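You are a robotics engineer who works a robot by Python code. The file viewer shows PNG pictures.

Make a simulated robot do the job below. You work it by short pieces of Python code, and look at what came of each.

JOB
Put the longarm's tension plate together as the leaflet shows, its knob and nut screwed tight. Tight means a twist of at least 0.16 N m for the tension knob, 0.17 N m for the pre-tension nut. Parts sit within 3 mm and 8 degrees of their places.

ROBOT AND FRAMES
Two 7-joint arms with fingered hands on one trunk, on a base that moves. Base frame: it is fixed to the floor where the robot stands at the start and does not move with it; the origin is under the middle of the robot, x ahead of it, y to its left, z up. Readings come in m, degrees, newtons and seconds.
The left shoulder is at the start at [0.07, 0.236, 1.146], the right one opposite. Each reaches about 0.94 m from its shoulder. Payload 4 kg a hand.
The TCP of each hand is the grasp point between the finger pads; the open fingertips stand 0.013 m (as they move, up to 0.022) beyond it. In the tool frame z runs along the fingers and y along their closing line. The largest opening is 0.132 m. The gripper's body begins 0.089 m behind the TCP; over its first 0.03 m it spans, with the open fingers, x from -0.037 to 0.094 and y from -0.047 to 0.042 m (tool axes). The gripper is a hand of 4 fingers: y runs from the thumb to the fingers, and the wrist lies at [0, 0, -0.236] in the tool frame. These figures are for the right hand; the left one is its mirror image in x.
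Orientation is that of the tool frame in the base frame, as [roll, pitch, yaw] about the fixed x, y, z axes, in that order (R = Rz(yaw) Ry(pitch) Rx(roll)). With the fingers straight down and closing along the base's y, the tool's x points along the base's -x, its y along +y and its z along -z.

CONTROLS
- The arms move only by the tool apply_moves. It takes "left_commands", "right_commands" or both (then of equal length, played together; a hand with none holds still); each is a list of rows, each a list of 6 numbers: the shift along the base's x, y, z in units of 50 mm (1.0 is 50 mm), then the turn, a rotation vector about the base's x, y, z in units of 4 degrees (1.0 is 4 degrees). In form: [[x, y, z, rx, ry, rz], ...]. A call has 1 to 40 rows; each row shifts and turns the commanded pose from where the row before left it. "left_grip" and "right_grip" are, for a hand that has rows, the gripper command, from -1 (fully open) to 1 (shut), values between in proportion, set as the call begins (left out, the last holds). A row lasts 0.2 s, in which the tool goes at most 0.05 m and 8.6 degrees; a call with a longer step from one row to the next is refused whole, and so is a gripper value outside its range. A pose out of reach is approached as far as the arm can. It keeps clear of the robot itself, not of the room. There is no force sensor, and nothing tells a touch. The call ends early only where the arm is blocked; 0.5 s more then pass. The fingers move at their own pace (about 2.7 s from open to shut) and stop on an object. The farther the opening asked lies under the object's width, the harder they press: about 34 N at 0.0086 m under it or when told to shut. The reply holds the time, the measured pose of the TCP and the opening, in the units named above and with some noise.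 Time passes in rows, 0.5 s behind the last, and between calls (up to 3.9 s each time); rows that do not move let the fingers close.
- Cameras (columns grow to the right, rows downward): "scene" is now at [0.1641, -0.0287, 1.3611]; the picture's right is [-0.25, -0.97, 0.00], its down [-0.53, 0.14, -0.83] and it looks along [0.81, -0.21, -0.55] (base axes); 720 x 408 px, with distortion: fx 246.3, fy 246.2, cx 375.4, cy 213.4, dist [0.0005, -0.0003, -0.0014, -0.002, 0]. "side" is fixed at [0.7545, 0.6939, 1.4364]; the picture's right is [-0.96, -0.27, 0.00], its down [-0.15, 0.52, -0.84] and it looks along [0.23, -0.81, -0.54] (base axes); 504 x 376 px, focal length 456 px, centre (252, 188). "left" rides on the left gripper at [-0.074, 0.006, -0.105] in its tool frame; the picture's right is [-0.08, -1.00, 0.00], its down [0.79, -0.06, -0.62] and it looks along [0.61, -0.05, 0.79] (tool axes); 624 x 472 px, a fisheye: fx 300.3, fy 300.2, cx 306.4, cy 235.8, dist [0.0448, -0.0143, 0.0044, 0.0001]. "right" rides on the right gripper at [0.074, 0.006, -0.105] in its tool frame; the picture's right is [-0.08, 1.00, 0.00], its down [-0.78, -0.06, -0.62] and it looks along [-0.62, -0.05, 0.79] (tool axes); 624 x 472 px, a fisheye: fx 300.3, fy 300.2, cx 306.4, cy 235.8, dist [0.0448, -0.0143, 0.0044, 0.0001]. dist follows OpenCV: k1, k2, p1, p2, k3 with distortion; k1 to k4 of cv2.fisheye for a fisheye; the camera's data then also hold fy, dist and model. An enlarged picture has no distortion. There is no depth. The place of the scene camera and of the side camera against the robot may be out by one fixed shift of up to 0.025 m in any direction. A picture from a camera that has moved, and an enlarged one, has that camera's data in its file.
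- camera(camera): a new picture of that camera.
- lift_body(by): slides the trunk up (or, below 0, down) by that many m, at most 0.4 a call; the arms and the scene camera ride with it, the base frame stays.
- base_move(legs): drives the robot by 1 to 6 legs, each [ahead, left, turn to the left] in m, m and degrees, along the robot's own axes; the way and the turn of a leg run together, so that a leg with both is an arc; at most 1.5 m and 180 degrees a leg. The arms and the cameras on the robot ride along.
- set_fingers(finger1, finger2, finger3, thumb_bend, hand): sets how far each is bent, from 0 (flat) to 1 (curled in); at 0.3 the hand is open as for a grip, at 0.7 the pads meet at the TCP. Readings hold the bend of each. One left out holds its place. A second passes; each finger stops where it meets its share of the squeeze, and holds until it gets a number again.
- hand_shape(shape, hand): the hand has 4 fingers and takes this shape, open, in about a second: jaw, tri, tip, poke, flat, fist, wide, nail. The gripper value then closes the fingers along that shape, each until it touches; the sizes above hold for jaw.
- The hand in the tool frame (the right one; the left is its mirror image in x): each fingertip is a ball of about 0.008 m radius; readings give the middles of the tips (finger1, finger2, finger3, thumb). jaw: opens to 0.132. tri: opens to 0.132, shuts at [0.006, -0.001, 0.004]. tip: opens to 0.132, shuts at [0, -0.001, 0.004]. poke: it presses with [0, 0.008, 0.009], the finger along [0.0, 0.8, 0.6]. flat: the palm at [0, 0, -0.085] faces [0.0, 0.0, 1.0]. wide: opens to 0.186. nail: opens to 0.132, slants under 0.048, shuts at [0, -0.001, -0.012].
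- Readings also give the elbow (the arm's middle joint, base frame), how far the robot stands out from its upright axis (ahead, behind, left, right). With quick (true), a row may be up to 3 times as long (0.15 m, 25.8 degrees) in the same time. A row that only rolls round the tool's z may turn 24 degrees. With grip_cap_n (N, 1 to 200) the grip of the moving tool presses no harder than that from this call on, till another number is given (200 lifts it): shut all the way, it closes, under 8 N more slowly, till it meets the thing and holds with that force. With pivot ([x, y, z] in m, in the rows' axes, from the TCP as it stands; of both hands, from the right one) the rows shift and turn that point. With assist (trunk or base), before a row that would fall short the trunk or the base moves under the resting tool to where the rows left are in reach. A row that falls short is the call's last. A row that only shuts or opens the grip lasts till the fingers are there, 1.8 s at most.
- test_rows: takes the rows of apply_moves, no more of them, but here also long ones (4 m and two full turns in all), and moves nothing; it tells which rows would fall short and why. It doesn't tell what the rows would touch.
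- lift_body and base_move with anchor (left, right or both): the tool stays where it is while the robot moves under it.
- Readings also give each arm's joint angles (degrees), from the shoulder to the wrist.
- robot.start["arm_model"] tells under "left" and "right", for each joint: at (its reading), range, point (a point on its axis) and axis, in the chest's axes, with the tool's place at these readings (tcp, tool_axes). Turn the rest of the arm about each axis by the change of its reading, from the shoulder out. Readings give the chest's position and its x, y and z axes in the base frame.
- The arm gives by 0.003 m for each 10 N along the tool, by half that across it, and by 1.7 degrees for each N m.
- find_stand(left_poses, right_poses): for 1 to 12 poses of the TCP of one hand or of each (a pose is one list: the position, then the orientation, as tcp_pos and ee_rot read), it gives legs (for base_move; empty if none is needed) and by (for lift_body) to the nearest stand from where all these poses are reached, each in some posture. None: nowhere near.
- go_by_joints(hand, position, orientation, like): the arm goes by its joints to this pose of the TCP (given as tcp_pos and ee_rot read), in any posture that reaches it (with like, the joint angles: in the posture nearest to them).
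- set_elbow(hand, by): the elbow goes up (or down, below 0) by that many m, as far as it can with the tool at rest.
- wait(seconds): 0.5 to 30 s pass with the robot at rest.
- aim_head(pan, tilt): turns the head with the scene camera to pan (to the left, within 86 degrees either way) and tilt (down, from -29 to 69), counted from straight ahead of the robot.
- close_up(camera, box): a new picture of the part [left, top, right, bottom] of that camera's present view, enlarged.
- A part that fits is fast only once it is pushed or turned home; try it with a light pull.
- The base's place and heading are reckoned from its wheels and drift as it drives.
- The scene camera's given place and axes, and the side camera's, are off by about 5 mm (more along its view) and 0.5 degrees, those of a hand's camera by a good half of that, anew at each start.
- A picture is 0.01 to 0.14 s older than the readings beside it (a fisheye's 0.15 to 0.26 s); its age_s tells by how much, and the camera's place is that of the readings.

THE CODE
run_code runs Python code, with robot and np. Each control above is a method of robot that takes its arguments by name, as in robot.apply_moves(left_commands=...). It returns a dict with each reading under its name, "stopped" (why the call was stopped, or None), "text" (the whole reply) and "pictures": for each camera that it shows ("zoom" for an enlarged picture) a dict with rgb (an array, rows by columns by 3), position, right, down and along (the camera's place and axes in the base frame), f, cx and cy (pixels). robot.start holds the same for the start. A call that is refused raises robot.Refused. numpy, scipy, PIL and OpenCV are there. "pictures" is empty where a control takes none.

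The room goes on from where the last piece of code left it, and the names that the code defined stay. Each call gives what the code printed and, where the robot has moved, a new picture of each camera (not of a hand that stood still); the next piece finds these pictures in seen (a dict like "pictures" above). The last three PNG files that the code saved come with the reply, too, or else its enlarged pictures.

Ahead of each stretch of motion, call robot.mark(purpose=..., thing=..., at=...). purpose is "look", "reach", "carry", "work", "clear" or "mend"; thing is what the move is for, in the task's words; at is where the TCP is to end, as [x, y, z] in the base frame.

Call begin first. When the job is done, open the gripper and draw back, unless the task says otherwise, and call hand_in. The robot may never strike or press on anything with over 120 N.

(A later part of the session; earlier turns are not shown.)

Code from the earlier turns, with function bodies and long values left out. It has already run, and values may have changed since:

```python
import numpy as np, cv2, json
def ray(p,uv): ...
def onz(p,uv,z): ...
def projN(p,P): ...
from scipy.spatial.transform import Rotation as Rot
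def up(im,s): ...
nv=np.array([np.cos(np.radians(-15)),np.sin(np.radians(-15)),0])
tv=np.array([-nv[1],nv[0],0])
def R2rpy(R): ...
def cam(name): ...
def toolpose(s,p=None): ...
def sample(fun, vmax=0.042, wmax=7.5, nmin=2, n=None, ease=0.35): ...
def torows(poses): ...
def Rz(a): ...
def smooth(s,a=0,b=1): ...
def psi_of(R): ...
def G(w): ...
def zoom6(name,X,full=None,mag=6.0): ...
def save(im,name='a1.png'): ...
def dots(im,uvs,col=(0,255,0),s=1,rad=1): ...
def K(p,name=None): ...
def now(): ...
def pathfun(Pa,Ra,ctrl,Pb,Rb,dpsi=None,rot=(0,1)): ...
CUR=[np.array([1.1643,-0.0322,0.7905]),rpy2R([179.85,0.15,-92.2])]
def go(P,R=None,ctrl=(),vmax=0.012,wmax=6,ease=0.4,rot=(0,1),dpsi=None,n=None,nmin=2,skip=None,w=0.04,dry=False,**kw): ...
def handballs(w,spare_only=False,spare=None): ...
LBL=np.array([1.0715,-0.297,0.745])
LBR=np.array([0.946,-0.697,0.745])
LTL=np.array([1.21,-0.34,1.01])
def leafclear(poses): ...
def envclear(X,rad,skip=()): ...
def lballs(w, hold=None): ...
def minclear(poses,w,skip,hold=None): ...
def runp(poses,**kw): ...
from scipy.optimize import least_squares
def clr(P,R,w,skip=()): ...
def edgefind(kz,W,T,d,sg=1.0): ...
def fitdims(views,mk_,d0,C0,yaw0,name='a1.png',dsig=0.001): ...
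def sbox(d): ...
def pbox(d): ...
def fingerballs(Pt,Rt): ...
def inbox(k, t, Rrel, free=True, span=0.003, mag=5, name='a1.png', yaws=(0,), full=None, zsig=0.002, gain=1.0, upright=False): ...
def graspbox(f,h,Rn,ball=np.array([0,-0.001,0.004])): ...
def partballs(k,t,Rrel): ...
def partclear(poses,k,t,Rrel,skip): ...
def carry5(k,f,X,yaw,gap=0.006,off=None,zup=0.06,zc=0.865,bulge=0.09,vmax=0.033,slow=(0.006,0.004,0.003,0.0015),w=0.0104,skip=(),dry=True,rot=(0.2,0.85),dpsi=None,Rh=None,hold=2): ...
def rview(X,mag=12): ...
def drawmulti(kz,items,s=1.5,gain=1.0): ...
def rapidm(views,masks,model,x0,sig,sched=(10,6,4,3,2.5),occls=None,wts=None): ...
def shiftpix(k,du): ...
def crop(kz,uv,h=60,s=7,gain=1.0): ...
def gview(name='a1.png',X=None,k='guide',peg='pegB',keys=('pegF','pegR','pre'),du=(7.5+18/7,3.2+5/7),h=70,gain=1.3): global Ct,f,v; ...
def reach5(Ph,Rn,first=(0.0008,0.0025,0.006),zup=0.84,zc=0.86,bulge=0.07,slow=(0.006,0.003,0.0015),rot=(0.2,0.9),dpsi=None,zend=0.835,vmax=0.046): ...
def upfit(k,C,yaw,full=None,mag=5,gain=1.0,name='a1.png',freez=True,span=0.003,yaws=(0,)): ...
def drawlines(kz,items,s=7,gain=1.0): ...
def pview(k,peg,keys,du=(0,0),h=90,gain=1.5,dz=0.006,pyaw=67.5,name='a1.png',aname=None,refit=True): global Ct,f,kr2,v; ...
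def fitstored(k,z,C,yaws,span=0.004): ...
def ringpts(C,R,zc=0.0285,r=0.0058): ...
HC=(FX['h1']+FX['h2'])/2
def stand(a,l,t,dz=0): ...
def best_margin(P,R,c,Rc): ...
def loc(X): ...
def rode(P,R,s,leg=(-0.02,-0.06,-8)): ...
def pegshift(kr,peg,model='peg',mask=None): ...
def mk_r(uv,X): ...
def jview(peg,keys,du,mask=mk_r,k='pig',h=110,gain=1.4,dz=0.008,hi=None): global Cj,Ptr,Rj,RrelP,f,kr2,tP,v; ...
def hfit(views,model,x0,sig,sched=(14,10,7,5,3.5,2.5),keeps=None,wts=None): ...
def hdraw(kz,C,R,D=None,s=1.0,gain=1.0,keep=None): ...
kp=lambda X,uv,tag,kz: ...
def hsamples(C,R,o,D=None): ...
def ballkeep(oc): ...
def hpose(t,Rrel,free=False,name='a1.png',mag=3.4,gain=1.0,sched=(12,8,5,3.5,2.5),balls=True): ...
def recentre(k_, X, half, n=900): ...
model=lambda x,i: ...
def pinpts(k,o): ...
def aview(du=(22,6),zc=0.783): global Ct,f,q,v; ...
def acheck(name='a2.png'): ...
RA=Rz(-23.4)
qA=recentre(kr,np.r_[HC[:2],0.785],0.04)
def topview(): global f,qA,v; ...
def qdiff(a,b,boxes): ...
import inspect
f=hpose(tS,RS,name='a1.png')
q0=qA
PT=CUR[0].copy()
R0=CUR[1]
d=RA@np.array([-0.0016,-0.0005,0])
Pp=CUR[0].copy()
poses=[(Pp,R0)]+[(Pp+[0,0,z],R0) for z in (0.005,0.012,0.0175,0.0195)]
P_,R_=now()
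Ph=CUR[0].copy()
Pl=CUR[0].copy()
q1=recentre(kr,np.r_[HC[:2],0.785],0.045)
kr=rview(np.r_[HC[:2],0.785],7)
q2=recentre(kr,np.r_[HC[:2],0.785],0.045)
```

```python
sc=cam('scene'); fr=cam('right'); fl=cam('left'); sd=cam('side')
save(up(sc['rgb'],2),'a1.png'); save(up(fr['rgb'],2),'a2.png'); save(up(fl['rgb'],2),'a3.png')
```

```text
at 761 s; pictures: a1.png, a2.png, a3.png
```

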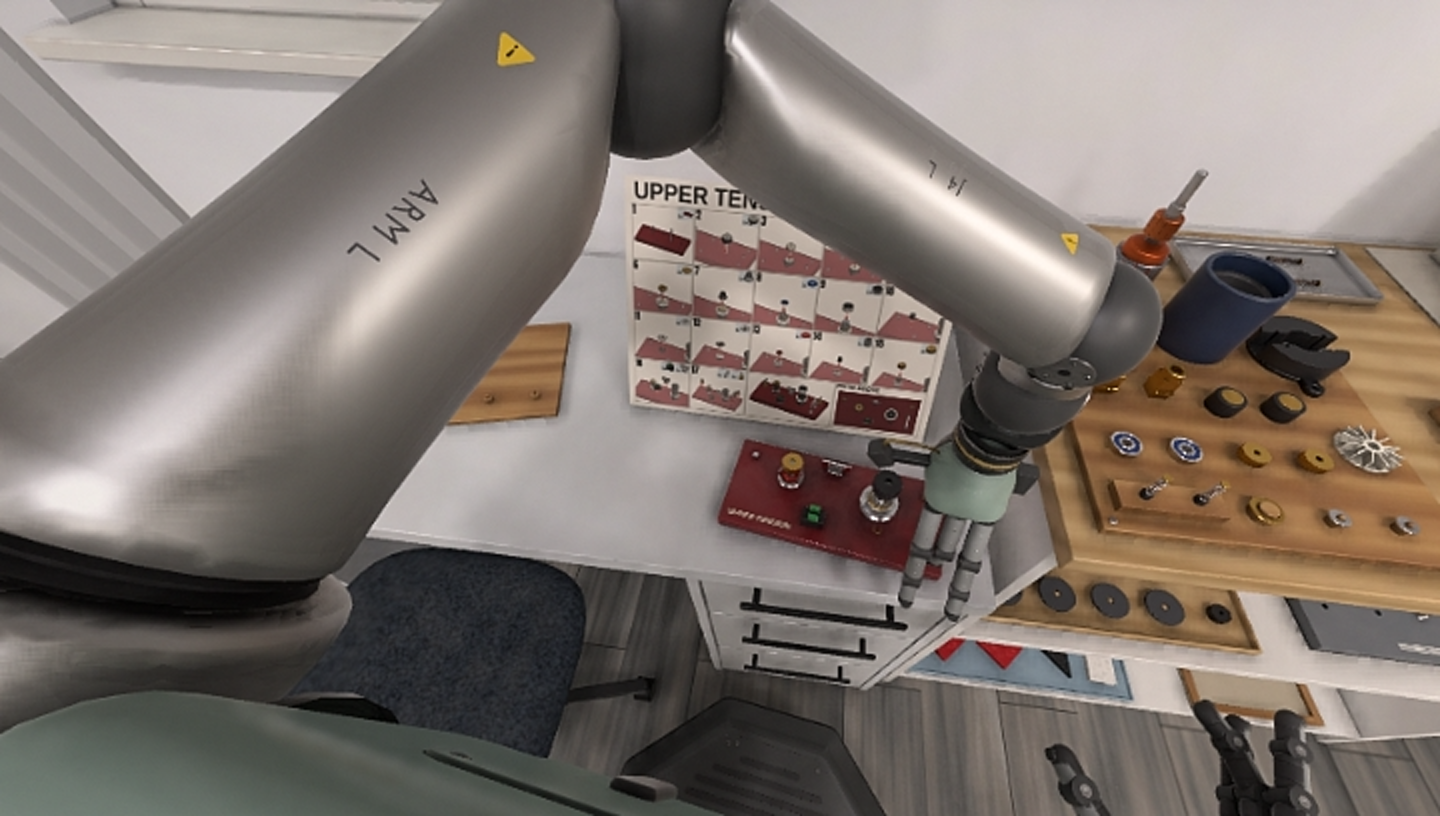

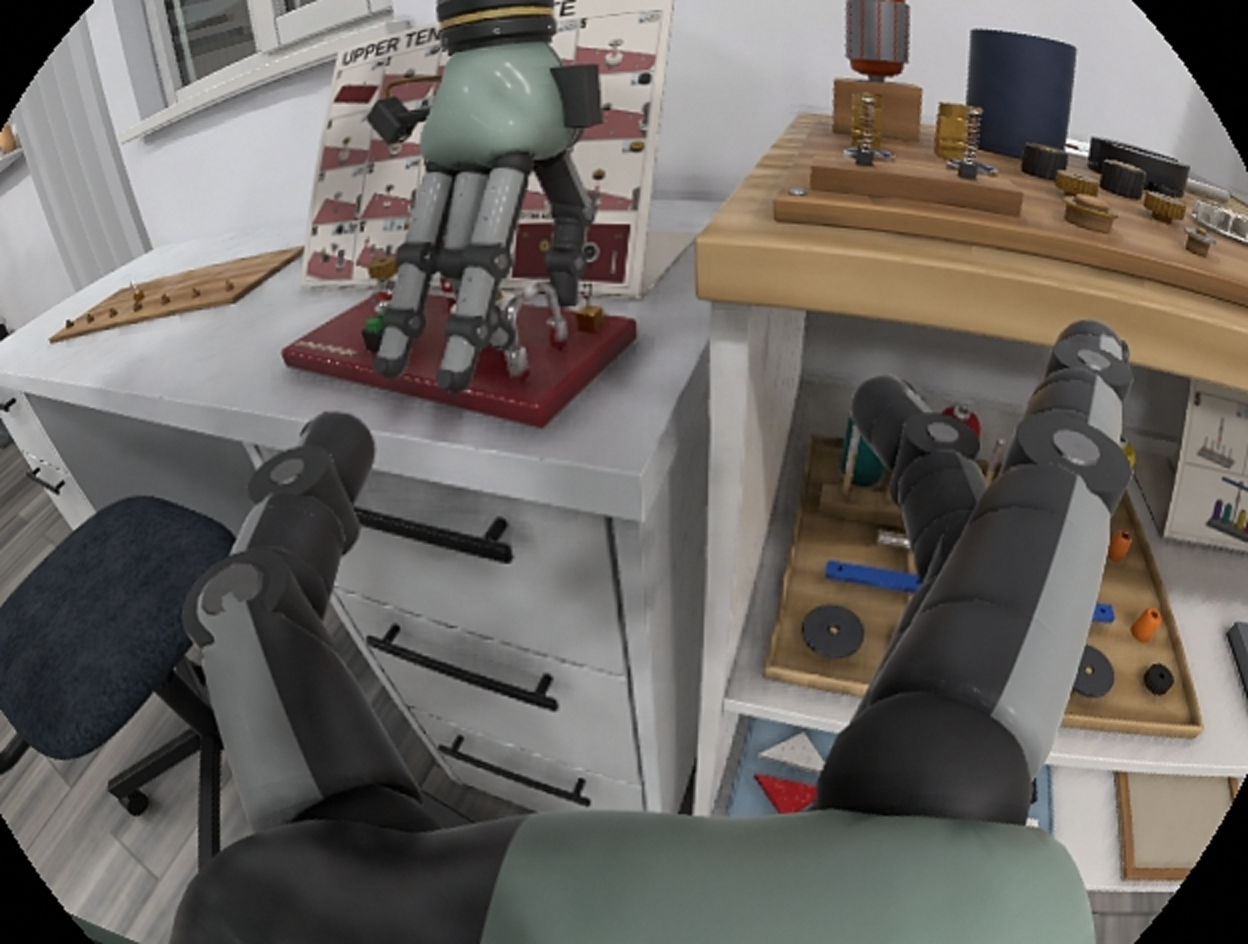

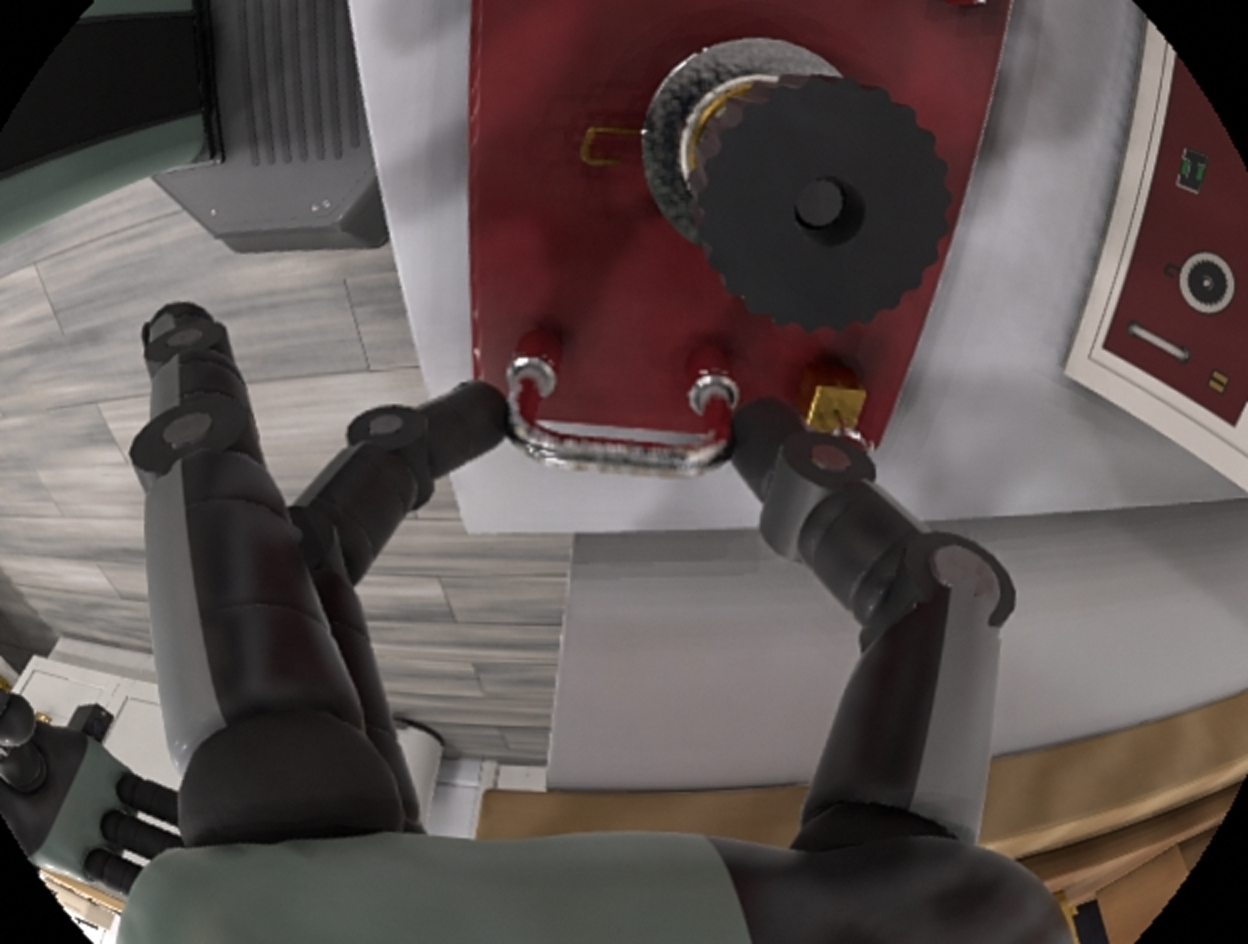

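```python
def tri2(obs):
    A=np.zeros((3,3)); b=np.zeros(3)
    for p,uv in obs:
        o,d=ray(p,uv); d=d/np.linalg.norm(d); M=np.eye(3)-np.outer(d,d); A+=M; b+=M@o
    X=np.linalg.solve(A,b); return X,[round(float(np.linalg.norm(np.cross(X-ray(p,uv)[0],ray(p,uv)[1]/np.linalg.norm(ray(p,uv)[1])))),4) for p,uv in obs]
Ksc,Kfr,Kfl=K(sc,'scene'),K(fr,'right'),K(fl,'left')
Xc,e=tri2([(Ksc,(1058/2,566/2)),(Kfr,(697/2,238/2))]); print('corner top',Xc,e)
Xb,e=tri2([(Kfl,(484/2,790/2)),(Kfr,(697/2,297/2))]); print('corner bottom',Xb,e)
print('far',onz(Kfr,(800/2,115/2),Xc[2]), onz(Ksc,(1037/2,480/2),Xc[2]), onz(Kfl,(1000/2,755/2),Xb[2]),onz(Kfl,(1230/2,695/2),Xb[2]))
print(robot.start['arm_model']['left']['range'])
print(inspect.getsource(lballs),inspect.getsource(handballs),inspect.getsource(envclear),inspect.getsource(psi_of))
print(LBL,LBR,LTL)
```

```text
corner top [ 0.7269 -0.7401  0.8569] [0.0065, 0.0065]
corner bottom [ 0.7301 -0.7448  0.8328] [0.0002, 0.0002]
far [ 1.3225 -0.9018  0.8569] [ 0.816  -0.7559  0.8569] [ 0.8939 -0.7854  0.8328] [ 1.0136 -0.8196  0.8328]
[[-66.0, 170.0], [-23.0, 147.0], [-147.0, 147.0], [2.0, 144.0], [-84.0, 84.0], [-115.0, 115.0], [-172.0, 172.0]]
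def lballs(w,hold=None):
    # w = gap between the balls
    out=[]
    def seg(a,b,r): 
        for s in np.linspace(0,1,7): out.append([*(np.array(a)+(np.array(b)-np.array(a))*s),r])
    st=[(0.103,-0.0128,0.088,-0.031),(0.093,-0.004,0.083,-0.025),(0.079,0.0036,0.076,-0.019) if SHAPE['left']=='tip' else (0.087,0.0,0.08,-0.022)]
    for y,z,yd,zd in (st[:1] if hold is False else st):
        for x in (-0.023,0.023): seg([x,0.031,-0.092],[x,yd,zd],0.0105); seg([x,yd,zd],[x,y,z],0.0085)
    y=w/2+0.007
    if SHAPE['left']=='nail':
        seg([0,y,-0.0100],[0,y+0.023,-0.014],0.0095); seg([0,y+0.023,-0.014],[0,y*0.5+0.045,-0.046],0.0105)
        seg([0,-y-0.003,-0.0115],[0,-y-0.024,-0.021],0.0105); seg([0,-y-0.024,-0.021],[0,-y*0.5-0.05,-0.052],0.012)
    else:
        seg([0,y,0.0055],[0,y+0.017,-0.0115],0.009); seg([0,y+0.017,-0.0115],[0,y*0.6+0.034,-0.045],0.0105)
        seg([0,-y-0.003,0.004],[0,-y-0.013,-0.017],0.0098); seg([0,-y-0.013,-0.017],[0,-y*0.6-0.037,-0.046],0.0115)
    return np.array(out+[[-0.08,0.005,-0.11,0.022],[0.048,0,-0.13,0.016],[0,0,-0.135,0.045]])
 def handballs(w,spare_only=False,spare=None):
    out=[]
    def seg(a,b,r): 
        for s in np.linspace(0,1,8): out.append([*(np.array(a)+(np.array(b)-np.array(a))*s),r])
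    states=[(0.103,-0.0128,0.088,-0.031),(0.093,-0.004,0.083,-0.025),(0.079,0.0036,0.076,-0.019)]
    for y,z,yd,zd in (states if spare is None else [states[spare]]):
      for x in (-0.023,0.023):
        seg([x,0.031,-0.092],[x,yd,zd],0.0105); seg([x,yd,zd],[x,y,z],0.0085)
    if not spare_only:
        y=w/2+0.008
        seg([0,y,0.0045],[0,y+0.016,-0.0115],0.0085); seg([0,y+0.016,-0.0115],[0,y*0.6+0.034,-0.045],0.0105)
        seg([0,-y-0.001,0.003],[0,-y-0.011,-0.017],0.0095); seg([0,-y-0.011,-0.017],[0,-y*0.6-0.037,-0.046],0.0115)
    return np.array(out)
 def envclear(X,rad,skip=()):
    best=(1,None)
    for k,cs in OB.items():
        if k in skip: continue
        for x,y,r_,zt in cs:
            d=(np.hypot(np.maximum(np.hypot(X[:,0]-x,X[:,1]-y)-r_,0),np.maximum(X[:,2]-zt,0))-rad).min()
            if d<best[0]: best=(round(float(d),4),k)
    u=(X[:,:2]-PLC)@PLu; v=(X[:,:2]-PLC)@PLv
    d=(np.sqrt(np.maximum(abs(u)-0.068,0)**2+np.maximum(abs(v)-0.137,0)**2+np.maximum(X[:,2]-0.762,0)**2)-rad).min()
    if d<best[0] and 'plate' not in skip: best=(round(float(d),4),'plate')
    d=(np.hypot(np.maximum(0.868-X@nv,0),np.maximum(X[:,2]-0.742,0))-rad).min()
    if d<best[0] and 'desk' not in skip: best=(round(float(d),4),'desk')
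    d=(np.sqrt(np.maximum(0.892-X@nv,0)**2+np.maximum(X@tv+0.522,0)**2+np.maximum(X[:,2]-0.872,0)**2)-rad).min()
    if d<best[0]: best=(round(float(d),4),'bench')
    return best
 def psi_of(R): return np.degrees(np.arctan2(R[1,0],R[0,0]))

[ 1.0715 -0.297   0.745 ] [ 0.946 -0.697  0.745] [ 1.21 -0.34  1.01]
at 761 s; pictures: none, as the robot has not moved
```

```python
Pn,Rn_=CUR[0].copy(),CUR[1]
Rf=Rz(180)@Rn_
for z in (0.79,0.80,0.82,0.85,0.88):
    P=np.r_[Pn[:2],z]
    print(z,[clr(P,Rf,w,('h1','h2')) for w in (0.046,0.056)], clr(P,Rn_,0.046,('h1','h2')))
B=lballs(0.046); X=np.r_[Pn[:2],0.792]+B[:,:3]@Rf.T
print('bench',(np.sqrt(np.maximum(0.892-X@nv,0)**2+np.maximum(X@tv+0.522,0)**2+np.maximum(X[:,2]-0.872,0)**2)-B[:,3]).min(), 'leaf',leafclear([(np.r_[Pn[:2],0.792],Rf)]))
print(nv,tv,Xb@nv,Xb@tv)
for dp in (180,-180):
    p1=sample(pathfun(Pn,Rn_,[],np.r_[Pn[:2],0.885],Rn_),vmax=0.03)
    p2=sample(pathfun(np.r_[Pn[:2],0.885],Rn_,[],np.r_[Pn[:2],0.885],Rf,dpsi=dp),wmax=8,ease=0.5)
    p3=sample(pathfun(np.r_[Pn[:2],0.885],Rf,[],np.r_[Pn[:2],0.785],Rf),vmax=0.03)
    ps=p1+p2[1:]+p3[1:]
    print(dp,len(ps),robot.test_rows(left_commands=torows(ps))['text'][:600]); print(minclear(p2,0.046,('h1','h2')))
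```

```text
0.79 [((0.0023, 'pigR'), np.float64(0.063)), ((-0.0009, 'pigR'), np.float64(0.063))] ((0.0046, 'pigR'), np.float64(0.115))
0.8 [((0.0099, 'pigR'), np.float64(0.067)), ((0.007, 'pigR'), np.float64(0.067))] ((0.0102, 'pigR'), np.float64(0.12))
0.82 [((0.0239, 'pigR'), np.float64(0.077)), ((0.0204, 'pigR'), np.float64(0.077))] ((0.0205, 'pigR'), np.float64(0.13))
0.85 [((0.0343, 'main'), np.float64(0.091)), ((0.035, 'main'), np.float64(0.091))] ((0.0335, 'main'), np.float64(0.144))
0.88 [((0.0494, 'main'), np.float64(0.106)), ((0.0501, 'main'), np.float64(0.106))] ((0.0481, 'main'), np.float64(0.159))
bench 0.017011507862603484 leaf 0.063
[ 0.9659 -0.2588  0.    ] [0.2588 0.9659 0.    ] 0.8980162347359322 -0.5304455419247042
180 36 left hand would fall short: row 27, 28, 29 (row 27: joint 5, 7 at its end (1 is at the shoulder); short by 0.001 m and 4.0 degrees; another posture of the arm reaches the last pose; with assist the robot looks for a place from which the rows are in reach)
left fingertips at the last pose, as now bent (base frame): [[0.88, -0.708, 0.794], [0.832, -0.663, 0.782], [0.899, -0.666, 0.794], [0.773, -0.638, 0.78]]
(0.0139, 'bench')
-180 36 every row is in reach
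left fingertips at the last pose, as now bent (base frame): [[0.88, -0.708, 0.794], [0.832, -0.663, 0.782], [0.899, -0.667, 0.794], [0.773, -0.638, 0.78]]
(0.0396, 'main')
at 761 s; pictures: scene, side
```

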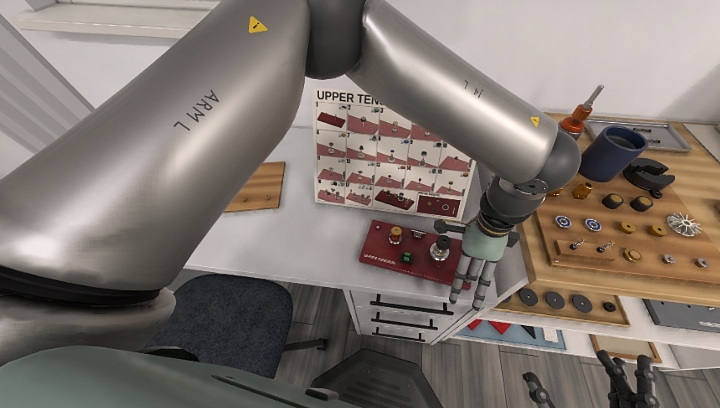

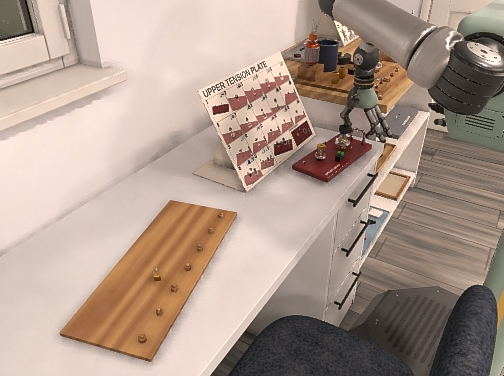

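```python
P_,R_=now()
f=hpose(R_.T@(np.array([0.806,-0.6505,0.7645])-P_),R_.T@RA,name='a1.png'); tF,RF=f['t'].copy(),f['Rrel'].copy(); Cpin=f['C'].copy()
acheck('a2.png'); QREF=q2
print('cmd',CUR[0],R2rpy(CUR[1]),'meas',f['P'],R2rpy(f['R']))
Pn,Rn_=CUR[0].copy(),CUR[1]
Rf=Rz(-180)@Rn_
offb=f['R']@tF; print('arch base from TCP',offb)
# flipped command: the arch's base on the same spot, the command offset of the arm unchanged
Pf=Pn+np.r_[2*offb[:2],0]; Pf[2]=Pn[2]+0.019
zt=0.868
def ffun(s):
    z=Pn[2]+(zt-Pn[2])*smooth(s,0,0.3)+(Pf[2]-zt)*smooth(s,0.72,1.0)
    u=smooth(s,0.14,0.86)
    return np.r_[Pn[:2]+(Pf[:2]-Pn[:2])*u,z],Rz(-180*u)@Rn_
FP=sample(ffun,vmax=0.016,wmax=8,ease=0.3)
print(len(FP),Pf,robot.test_rows(left_commands=torows(FP))['text'][:400])
for i,(P,R) in enumerate(FP): print(i,P[2].round(4),round(psi_of(R)),clr(P,R,0.046,('h1','h2')))
```

```text
arch base in tool [-0.0002 -0.0023  0.0364] yaw -23.7 n [0. 0.] C [ 0.8057 -0.651   0.7634] res 0.36 
balls in arch frame mm [[-32.1, -0.5, 32.4], [32.3, 0.0, 31.5]]
right shift [0.0003 0.0002] 0.5
cmd [ 0.8028 -0.6478  0.8001] [ 177.7    0.  -113.5] meas [ 0.8046 -0.6509  0.7999] [ 178.0139    0.2358 -113.1038]
arch base from TCP [ 0.0011 -0.0001 -0.0365]
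31 [ 0.8049 -0.648   0.8191] every row is in reach
left fingertips at the last pose, as now bent (base frame): [[0.882, -0.708, 0.828], [0.834, -0.663, 0.816], [0.901, -0.667, 0.828], [0.776, -0.638, 0.814]]
0 0.8001 -113 ((0.0103, 'pigR'), np.float64(0.12))
1 0.8048 -113 ((0.0124, 'pigR'), np.float64(0.122))
2 0.8143 -113 ((0.0169, 'pigR'), np.float64(0.127))
3 0.8285 -113 ((0.0265, 'pigR'), np.float64(0.134))
4 0.8443 -115 ((0.0335, 'main'), np.float64(0.142))
5 0.8592 -122 ((0.0406, 'main'), np.float64(0.15))
6 0.8664 -130 ((0.0475, 'main'), np.float64(0.155))
7 0.868 -137 ((0.051, 'main'), np.float64(0.158))
8 0.868 -145 ((0.0476, 'main'), np.float64(0.161))
9 0.868 -153 ((0.0441, 'main'), np.float64(0.163))
10 0.868 -161 ((0.0406, 'main'), np.float64(0.157))
11 0.868 -169 ((0.0372, 'main'), np.float64(0.151))
12 0.868 -177 ((0.034, 'main'), np.float64(0.147))
13 0.868 175 ((0.0298, 'main'), np.float64(0.144))
14 0.868 167 ((0.0264, 'main'), np.float64(0.142))
15 0.868 159 ((0.0247, 'main'), np.float64(0.142))
16 0.868 152 ((0.0243, 'main'), np.float64(0.143))
17 0.868 144 ((0.024, 'main'), np.float64(0.14))
18 0.868 136 ((0.0237, 'main'), np.float64(0.131))
19 0.868 128 ((0.0238, 'main'), np.float64(0.122))
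20 0.868 120 ((0.0243, 'main'), np.float64(0.114))
21 0.868 112 ((0.0245, 'main'), np.float64(0.108))
22 0.868 104 ((0.0258, 'main'), np.float64(0.103))
23 0.868 96 ((0.0287, 'main'), np.float64(0.1))
24 0.868 88 ((0.0326, 'main'), np.float64(0.098))
25 0.8675 80 ((0.0353, 'main'), np.float64(0.098))
26 0.862 73 ((0.0356, 'main'), np.float64(0.097))
27 0.8475 67 ((0.0331, 'main'), np.float64(0.088))
28 0.8333 67 ((0.0322, 'pigR'), np.float64(0.081))
29 0.8238 67 ((0.0251, 'pigR'), np.float64(0.077))
30 0.8191 67 ((0.0219, 'pigR'), np.float64(0.075))
at 761 s; pictures: scene, side, a1.png, a2.png
```

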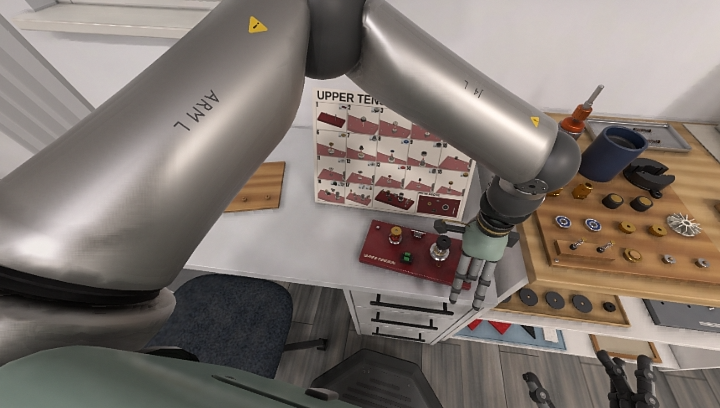

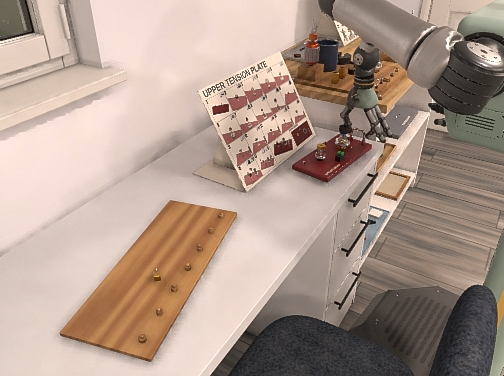

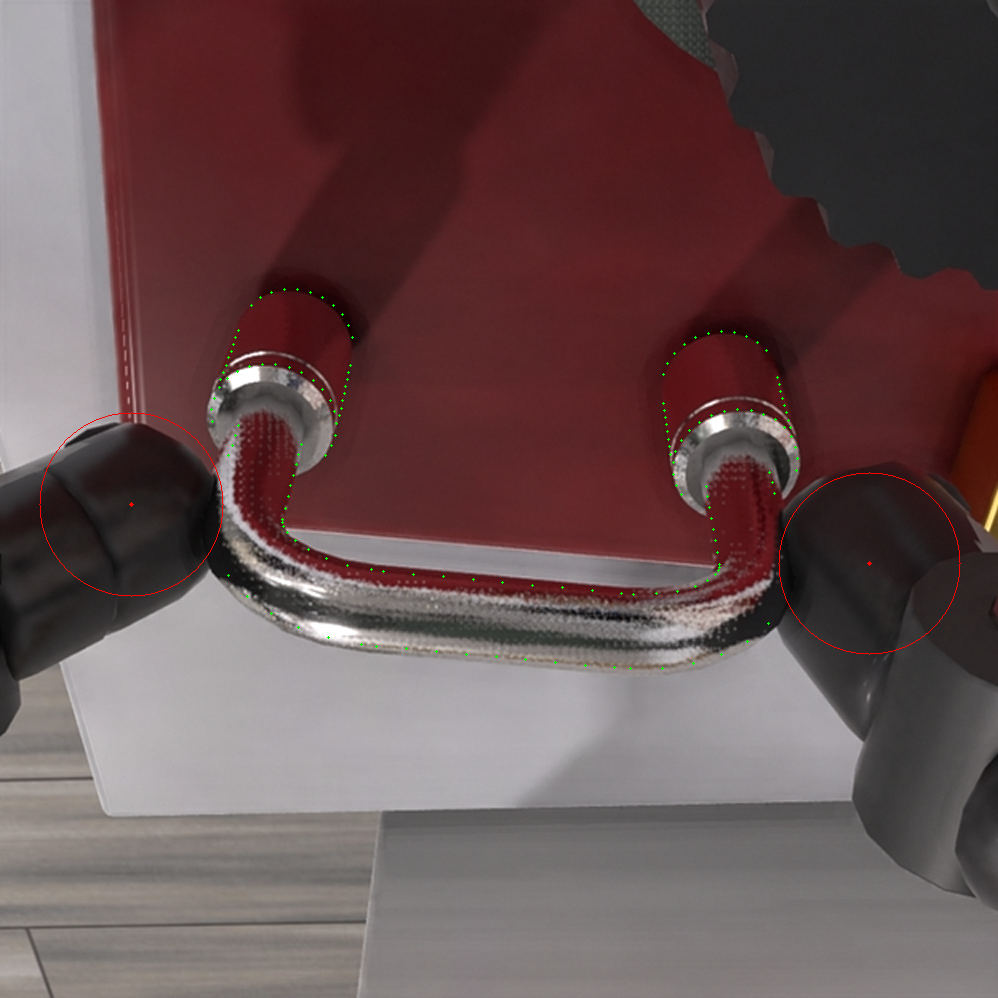

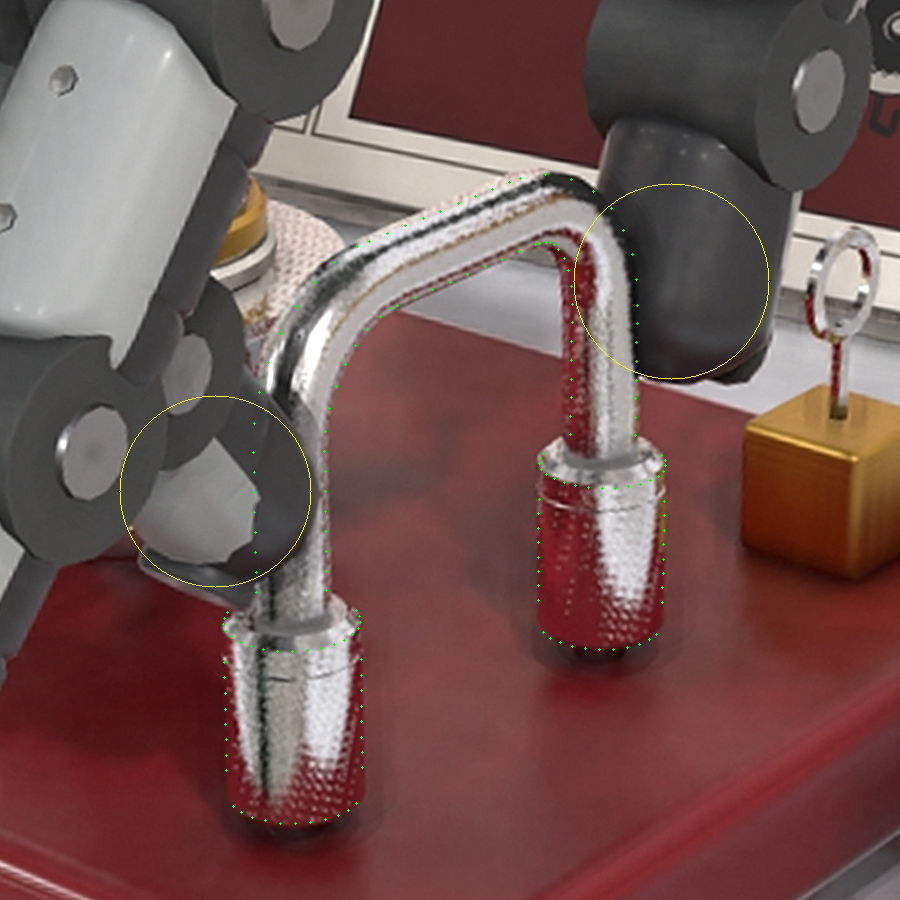

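```python
robot.mark(purpose='mend',thing='arch guide: lift it clear and fit it the other way round',at=[float(Pf[0]),float(Pf[1]),0.797])
Pn=CUR[0].copy()
r=runp([(Pn,Rn_)]+[(Pn+[0,0,-z],Rn_) for z in (0.003,0.006,0.0075)])
r=runp([(CUR[0].copy(),Rn_)]*3,grip=G(0.036),cap=9)
P_,R_=now()
f=hpose(R_.T@(np.array([0.8057,-0.651,0.7605])-P_),R_.T@RA,name='a1.png'); tF,RF=f['t'].copy(),f['Rrel'].copy()
acheck('a2.png'); print(CUR[0])
```

```text
rows 3 t 761.5 stopped None P [ 0.8031 -0.6508  0.7936] err mm [ 0.29 -2.95  1.  ] rpy [ 178.18    0.16 -113.21] w 0.0464 tips [-0.0002, 0.0309, 0.0052] [0.0, -0.0335, 0.0038] q [107.7, -10.1, -116.5, 92.6, -59.3, 17.9, 12.3]
rows 2 t 762.4 stopped None P [ 0.803  -0.6507  0.7932] err mm [ 0.2  -2.88  0.69] rpy [ 178.13    0.17 -113.22] w 0.0453 tips [0.0001, 0.0309, 0.0049] [-0.0009, -0.0321, 0.003] q [107.7, -10.1, -116.5, 92.6, -59.2, 17.9, 12.3]
arch base in tool [-0.0012 -0.0022  0.0323] yaw -23.4 n [-0. -0.] C [ 0.8046 -0.65    0.7609] res 0.27 
balls in arch frame mm [[-32.2, -1.5, 28.4], [30.8, -0.4, 28.3]]
right shift [0.001  0.0004] 0.73
[ 0.8028 -0.6478  0.7926]
at 762 s; pictures: scene, left, side, a1.png, a2.png
```

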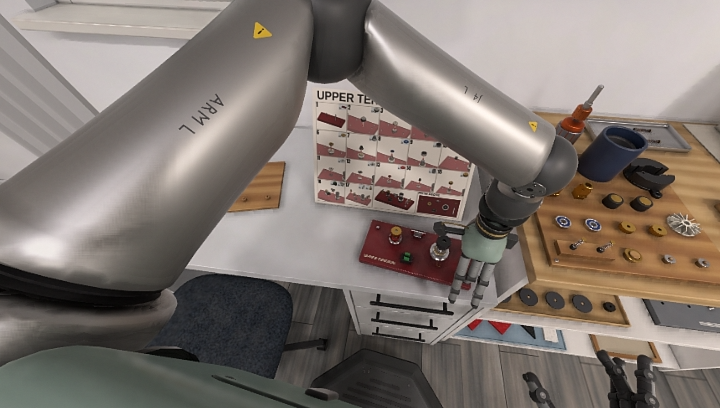

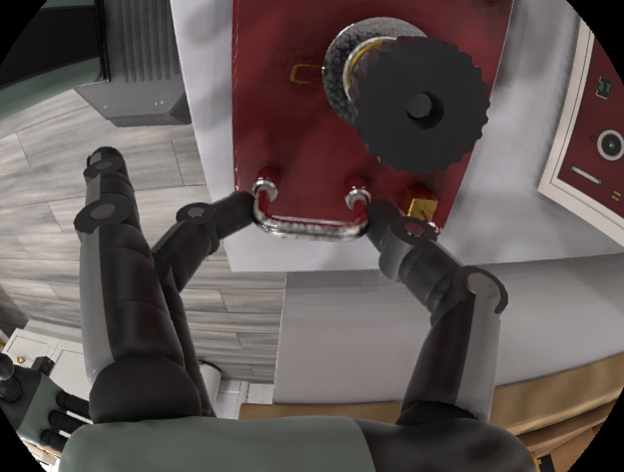

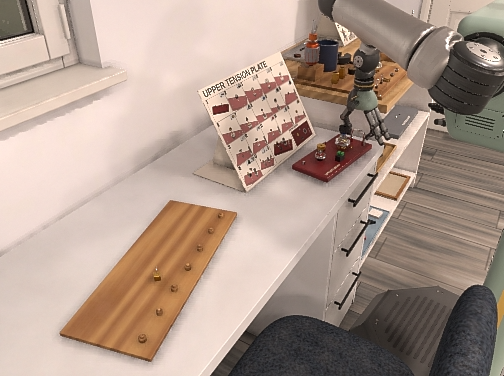

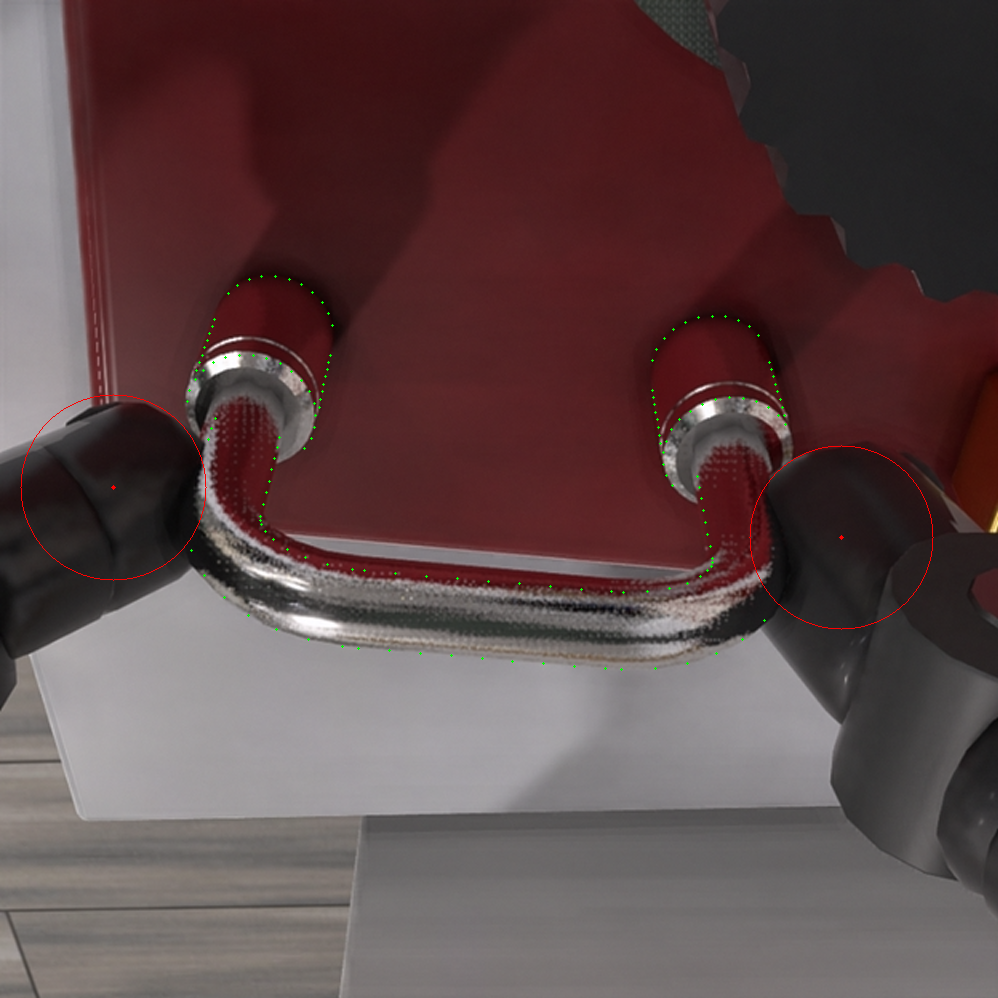

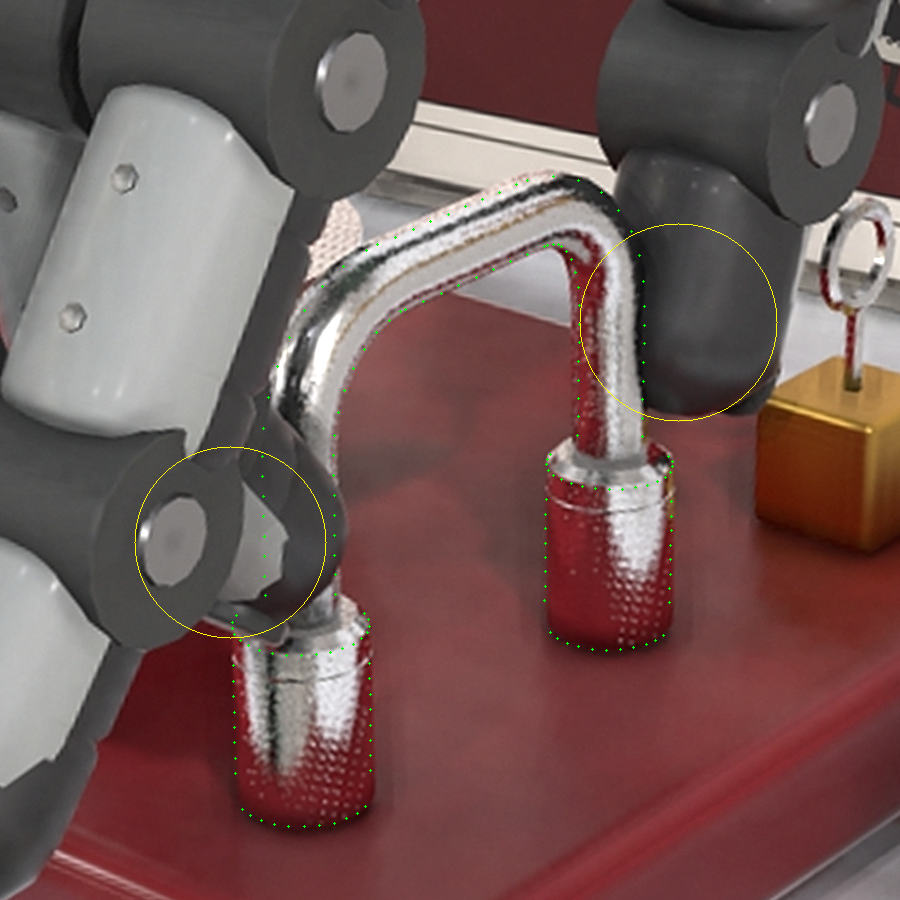

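```python
Pn=CUR[0].copy(); Cpin=np.array([0.8052,-0.6505,0.761])
offb=f['R']@tF
Pf=Pn+np.r_[2*offb[:2],0]; Pf[2]=Pn[2]+0.024
FP=sample(ffun,vmax=0.014,wmax=8,ease=0.3)
print(Pf,len(FP),minclear(FP,0.046,('h1','h2')))
r=runp(FP,hold=1)
f=hpose(tF,RF,free=True,name='a1.png')
kr=rview(np.r_[HC[:2],0.79],7); q3=recentre(kr,np.r_[HC[:2],0.785],0.045); save(np.clip(q3['rgb']*1.3,0,255).astype(np.uint8),'a2.png')
```

```text
[ 0.806  -0.6463  0.8166] 33 (0.0073, 'pigR')
rows 33 t 769.3 stopped None P [ 0.8048 -0.6484  0.8161] err mm [-1.25 -2.06 -0.41] rpy [178.22  -0.14  66.75] w 0.0452 tips [0.0001, 0.0309, 0.0049] [-0.0009, -0.0321, 0.003] q [122.4, -15.0, -126.5, 99.4, -41.6, 22.6, -156.4]
arch base in tool [-0.0022 -0.002   0.0313] yaw 155.8 n [-0.4 -1.5] C [ 0.803  -0.6499  0.7848] res 0.21 
balls in arch frame mm [[-31.9, -3.5, 27.4], [31.1, -1.4, 27.2]]
at 769 s; pictures: scene, left, side, a1.png, a2.png
```

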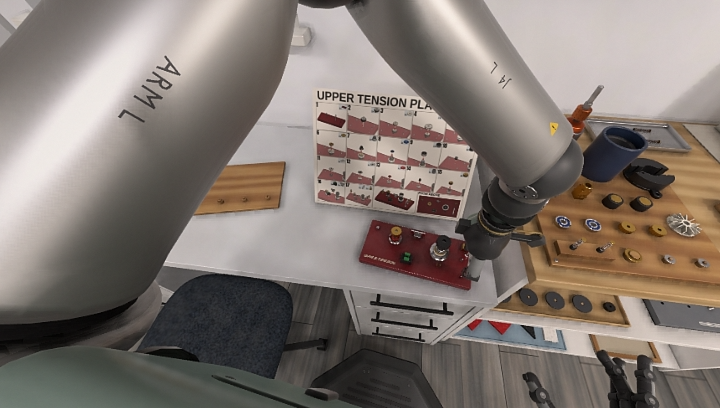

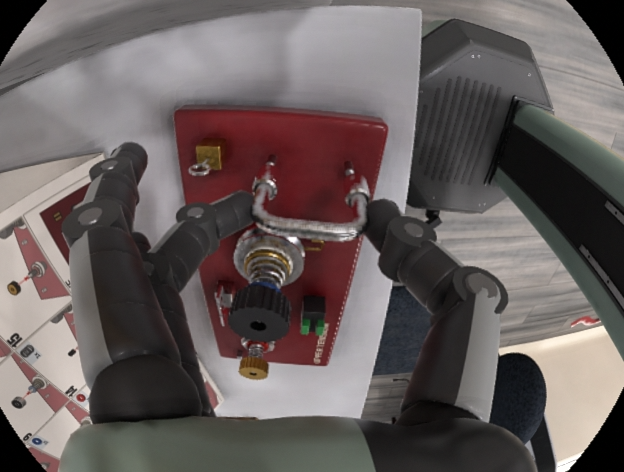

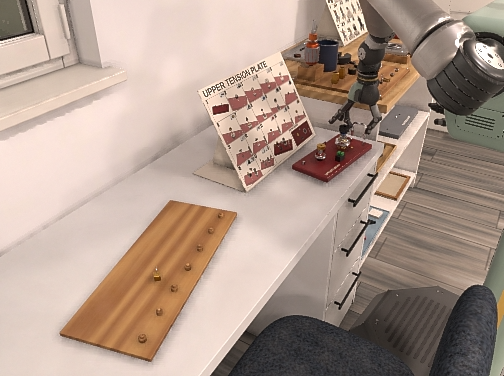

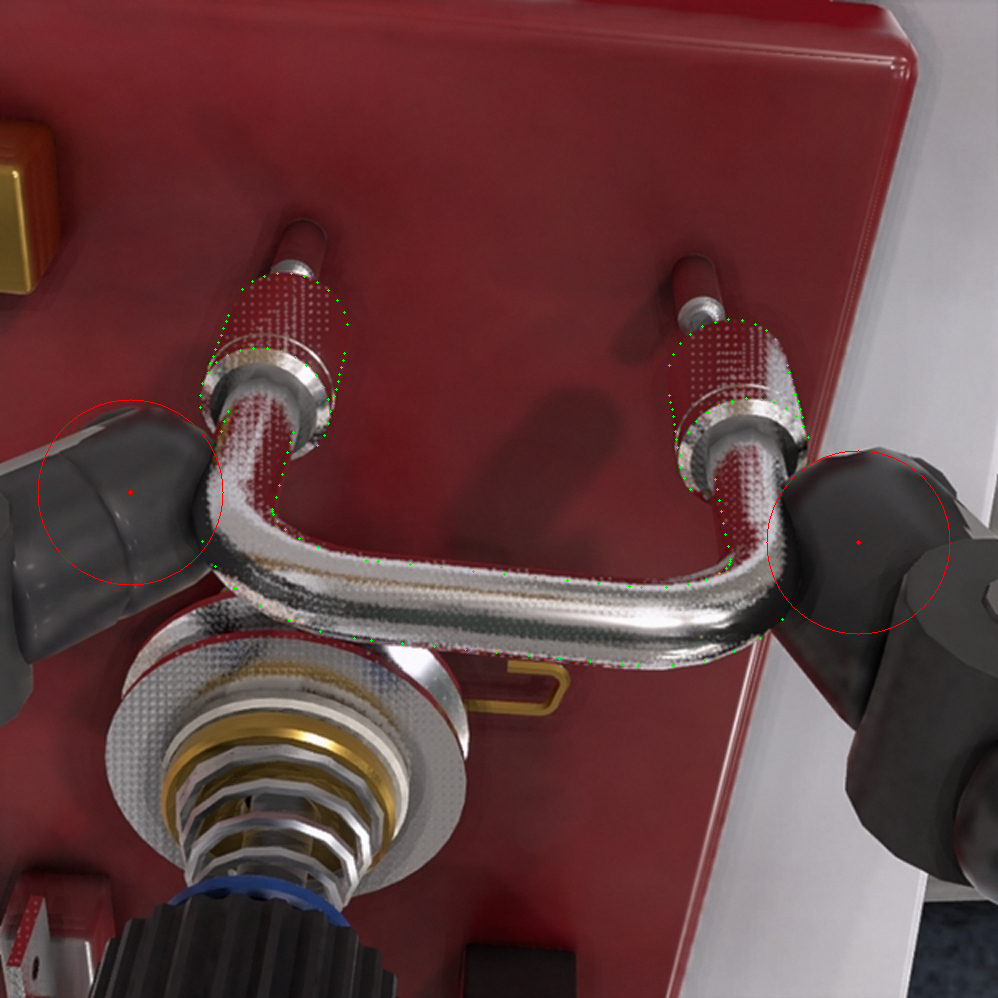

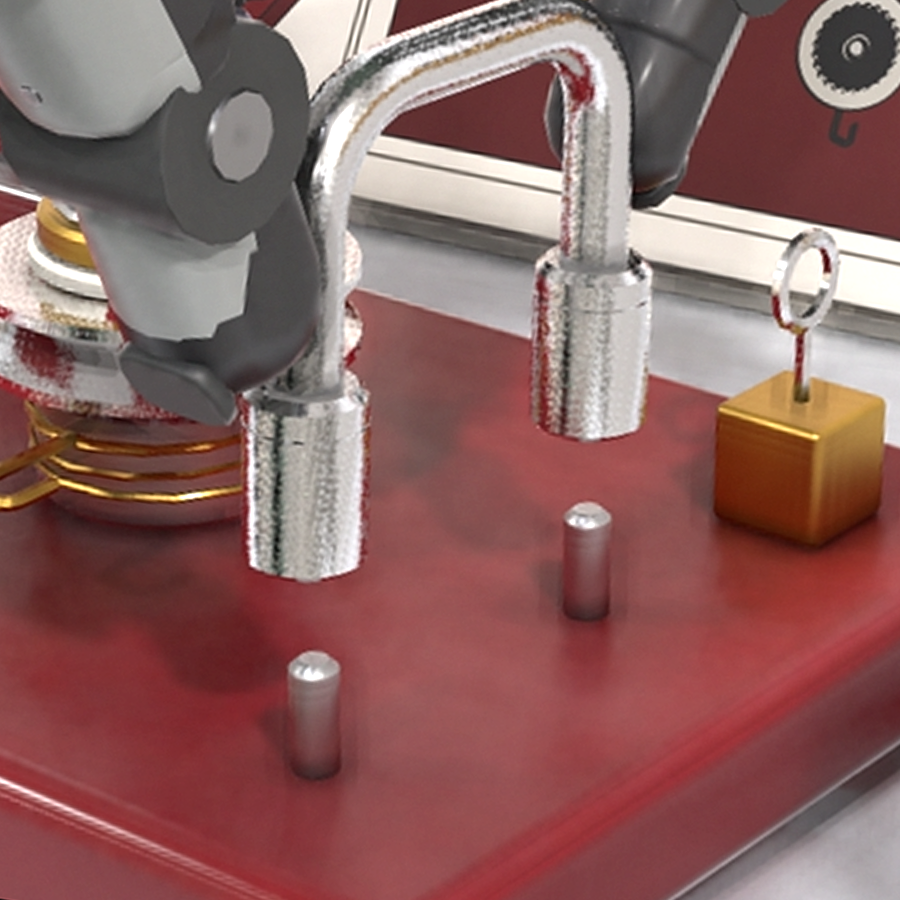

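```python
PINR,PINH=0.0024,0.0118
def pinsamp(Cp,yaw,o,r=PINR,h=PINH):
    X=[];T=[]
    for sg in (1,-1):
        c=Cp+Rz(yaw)@[sg*0.022,0,0]; a0=np.arctan2(o[1]-c[1],o[0]-c[0])
        for s_ in (1,-1):
            for z in np.linspace(0.001,h-0.003,7): X.append(c+[r*np.cos(a0+s_*np.pi/2),r*np.sin(a0+s_*np.pi/2),z]); T.append([0,0,1.])
        for th in a0+np.radians(np.linspace(-65,65,9)): X.append(c+[r*np.cos(th),r*np.sin(th),0]); T.append([-np.sin(th),np.cos(th),0])
    return np.array(X),np.array(T)
def footkeep(C,R,o,X):
    d=X-o; Ld=np.linalg.norm(d,axis=1); d=d/Ld[:,None]; m=np.ones(len(X),bool)
    for sg in (1,-1):
        for z in np.linspace(0.0,0.016,9):
            c=C+R@[sg*0.022,0,z]; s=(c[2]-o[2])/d[:,2]; p=o+d*s[:,None]; m&=~((np.linalg.norm(p-c,axis=1)<0.0064)&(s<Ld))
    return m
def jointfit(Cp0,yaw0,t,Rrel,sched=(14,10,7,5,3.5,2.5),x0=None,show=True):
    full=cam('left'); Pt,Rt=toolpose('left',full); C0=Pt+Rt@t; R0=Rt@Rrel
    kl=K(zoom6('left',C0+[0,0,0.012],full,3.6)); kr=rview((C0+Cp0)/2+[0,0,0.018],7.5); kr=recentre(kr,(C0+Cp0)/2+[0,0,0.018],0.043,n=700)
    kp=ballkeep(fingerballs(Pt,Rt)); rt,dn=np.array(kr['right']),np.array(kr['down'])
    # x: arch 6, pins 4, right-camera shift 3
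    sig=np.array([.003,.003,.003,3,3,3,.003,.003,.002,1.0,.004,.004,.002]); x=np.zeros(13) if x0 is None else x0.copy()
    def pts(x,i):
        k=(kl,kr)[i]; o=np.array(k['position']); sh=0 if i==0 else rt*x[10]+dn*x[11]+np.array(kr['along'])*x[12]
        C=C0+x[:3]+sh; R=Rot.from_rotvec(np.radians(x[3:6])).as_matrix()@R0
        X,T,tag=hsamples(C,R,o); Xp,Tp=pinsamp(Cp0+x[6:9]+sh,yaw0+x[9],o)
        return np.vstack([X,Xp]),np.vstack([T,Tp]),np.r_[tag,[9]*len(Xp)],C,R
    for d in sched:
        Dd=[]
        for i,k in enumerate((kl,kr)):
            X,T,tag,C,R=pts(x,i); uv=projN(k,X)[0]; Hh,Ww=k['rgb'].shape[:2]
            m=(uv[:,0]>18)&(uv[:,0]<Ww-18)&(uv[:,1]>18)&(uv[:,1]<Hh-18)
            m&=kp(X,uv,tag,k) if i==0 else np.isin(tag,(0,3,9))
            m&=(tag!=9)|footkeep(C,R,np.array(k['position']),X)
            q,n,w=edgefind(k,X[m],T[m],d); Dd.append((m,q,n,w))
        def res(x):
            out=[x/sig]
            for i,(k,(m,q,n,w)) in enumerate(zip((kl,kr),Dd)):
                e=((projN(k,pts(x,i)[0][m])[0]-q)*n).sum(1)*w/1.5; fs=max(d/4,0.7); out.append(np.sign(e)*fs*np.sqrt(np.log1p((e/fs)**2)))
            return np.concatenate(out)
        s=least_squares(res,x,x_scale=sig); x=s.x
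    C=C0+x[:3]; R=Rot.from_rotvec(np.radians(x[3:6])).as_matrix()@R0; Cp=Cp0+x[6:9]; yp=yaw0+x[9]
    feet=np.array([C+R@[sg*0.022,0,0] for sg in (1,-1)]); pins=np.array([Cp+Rz(yp)@[sg*0.022,0,0] for sg in (1,-1)])
    if np.linalg.norm(feet[0,:2]-pins[0,:2])>0.02: feet=feet[::-1]
    print('feet-pins mm (rear, front)',((feet-pins)*1e3).round(2).tolist(),'arch yaw',round(psi_of(R),1),'tilt',np.degrees(R[:2,2]).round(1),'pins',Cp,round(yp,2),'rshift',(x[10:]*1e3).round(1),'res',np.median(abs(s.fun[13:])).round(2))
    if show:
        for i,k in enumerate((kl,kr)):
            X=pts(x,i)[0][Dd[i][0]]; sc_=(1.6,1.4)[i]; im=up(np.clip(k['rgb']*1.25,0,255).astype(np.uint8),sc_); dots(im,[tuple(u) for u in projN(k,X)[0]],s=sc_,col=(0,255,0),rad=1); save(im,('a1.png','a2.png')[i])
    return dict(C=C,R=R,Cp=Cp,yp=yp,t=Rt.T@(C-Pt),Rrel=Rt.T@R,feet=feet,pins=pins,x=x,P=Pt,Rt=Rt)
J=jointfit(np.array([0.8055,-0.6505,0.7615]),-23.4,f['t'],f['Rrel'],sched=(18,14,10,7,5,3.5,2.5))
```

```text
feet-pins mm (rear, front) [[-1.61, -0.45, 23.58], [-1.36, 0.13, 24.02]] arch yaw 155.9 tilt [-0.1 -1.7] pins [ 0.8045 -0.6496  0.7609] -23.22 rshift [1.9 0.9 1.4] res 0.21
at 769 s; pictures: a1.png, a2.png
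```

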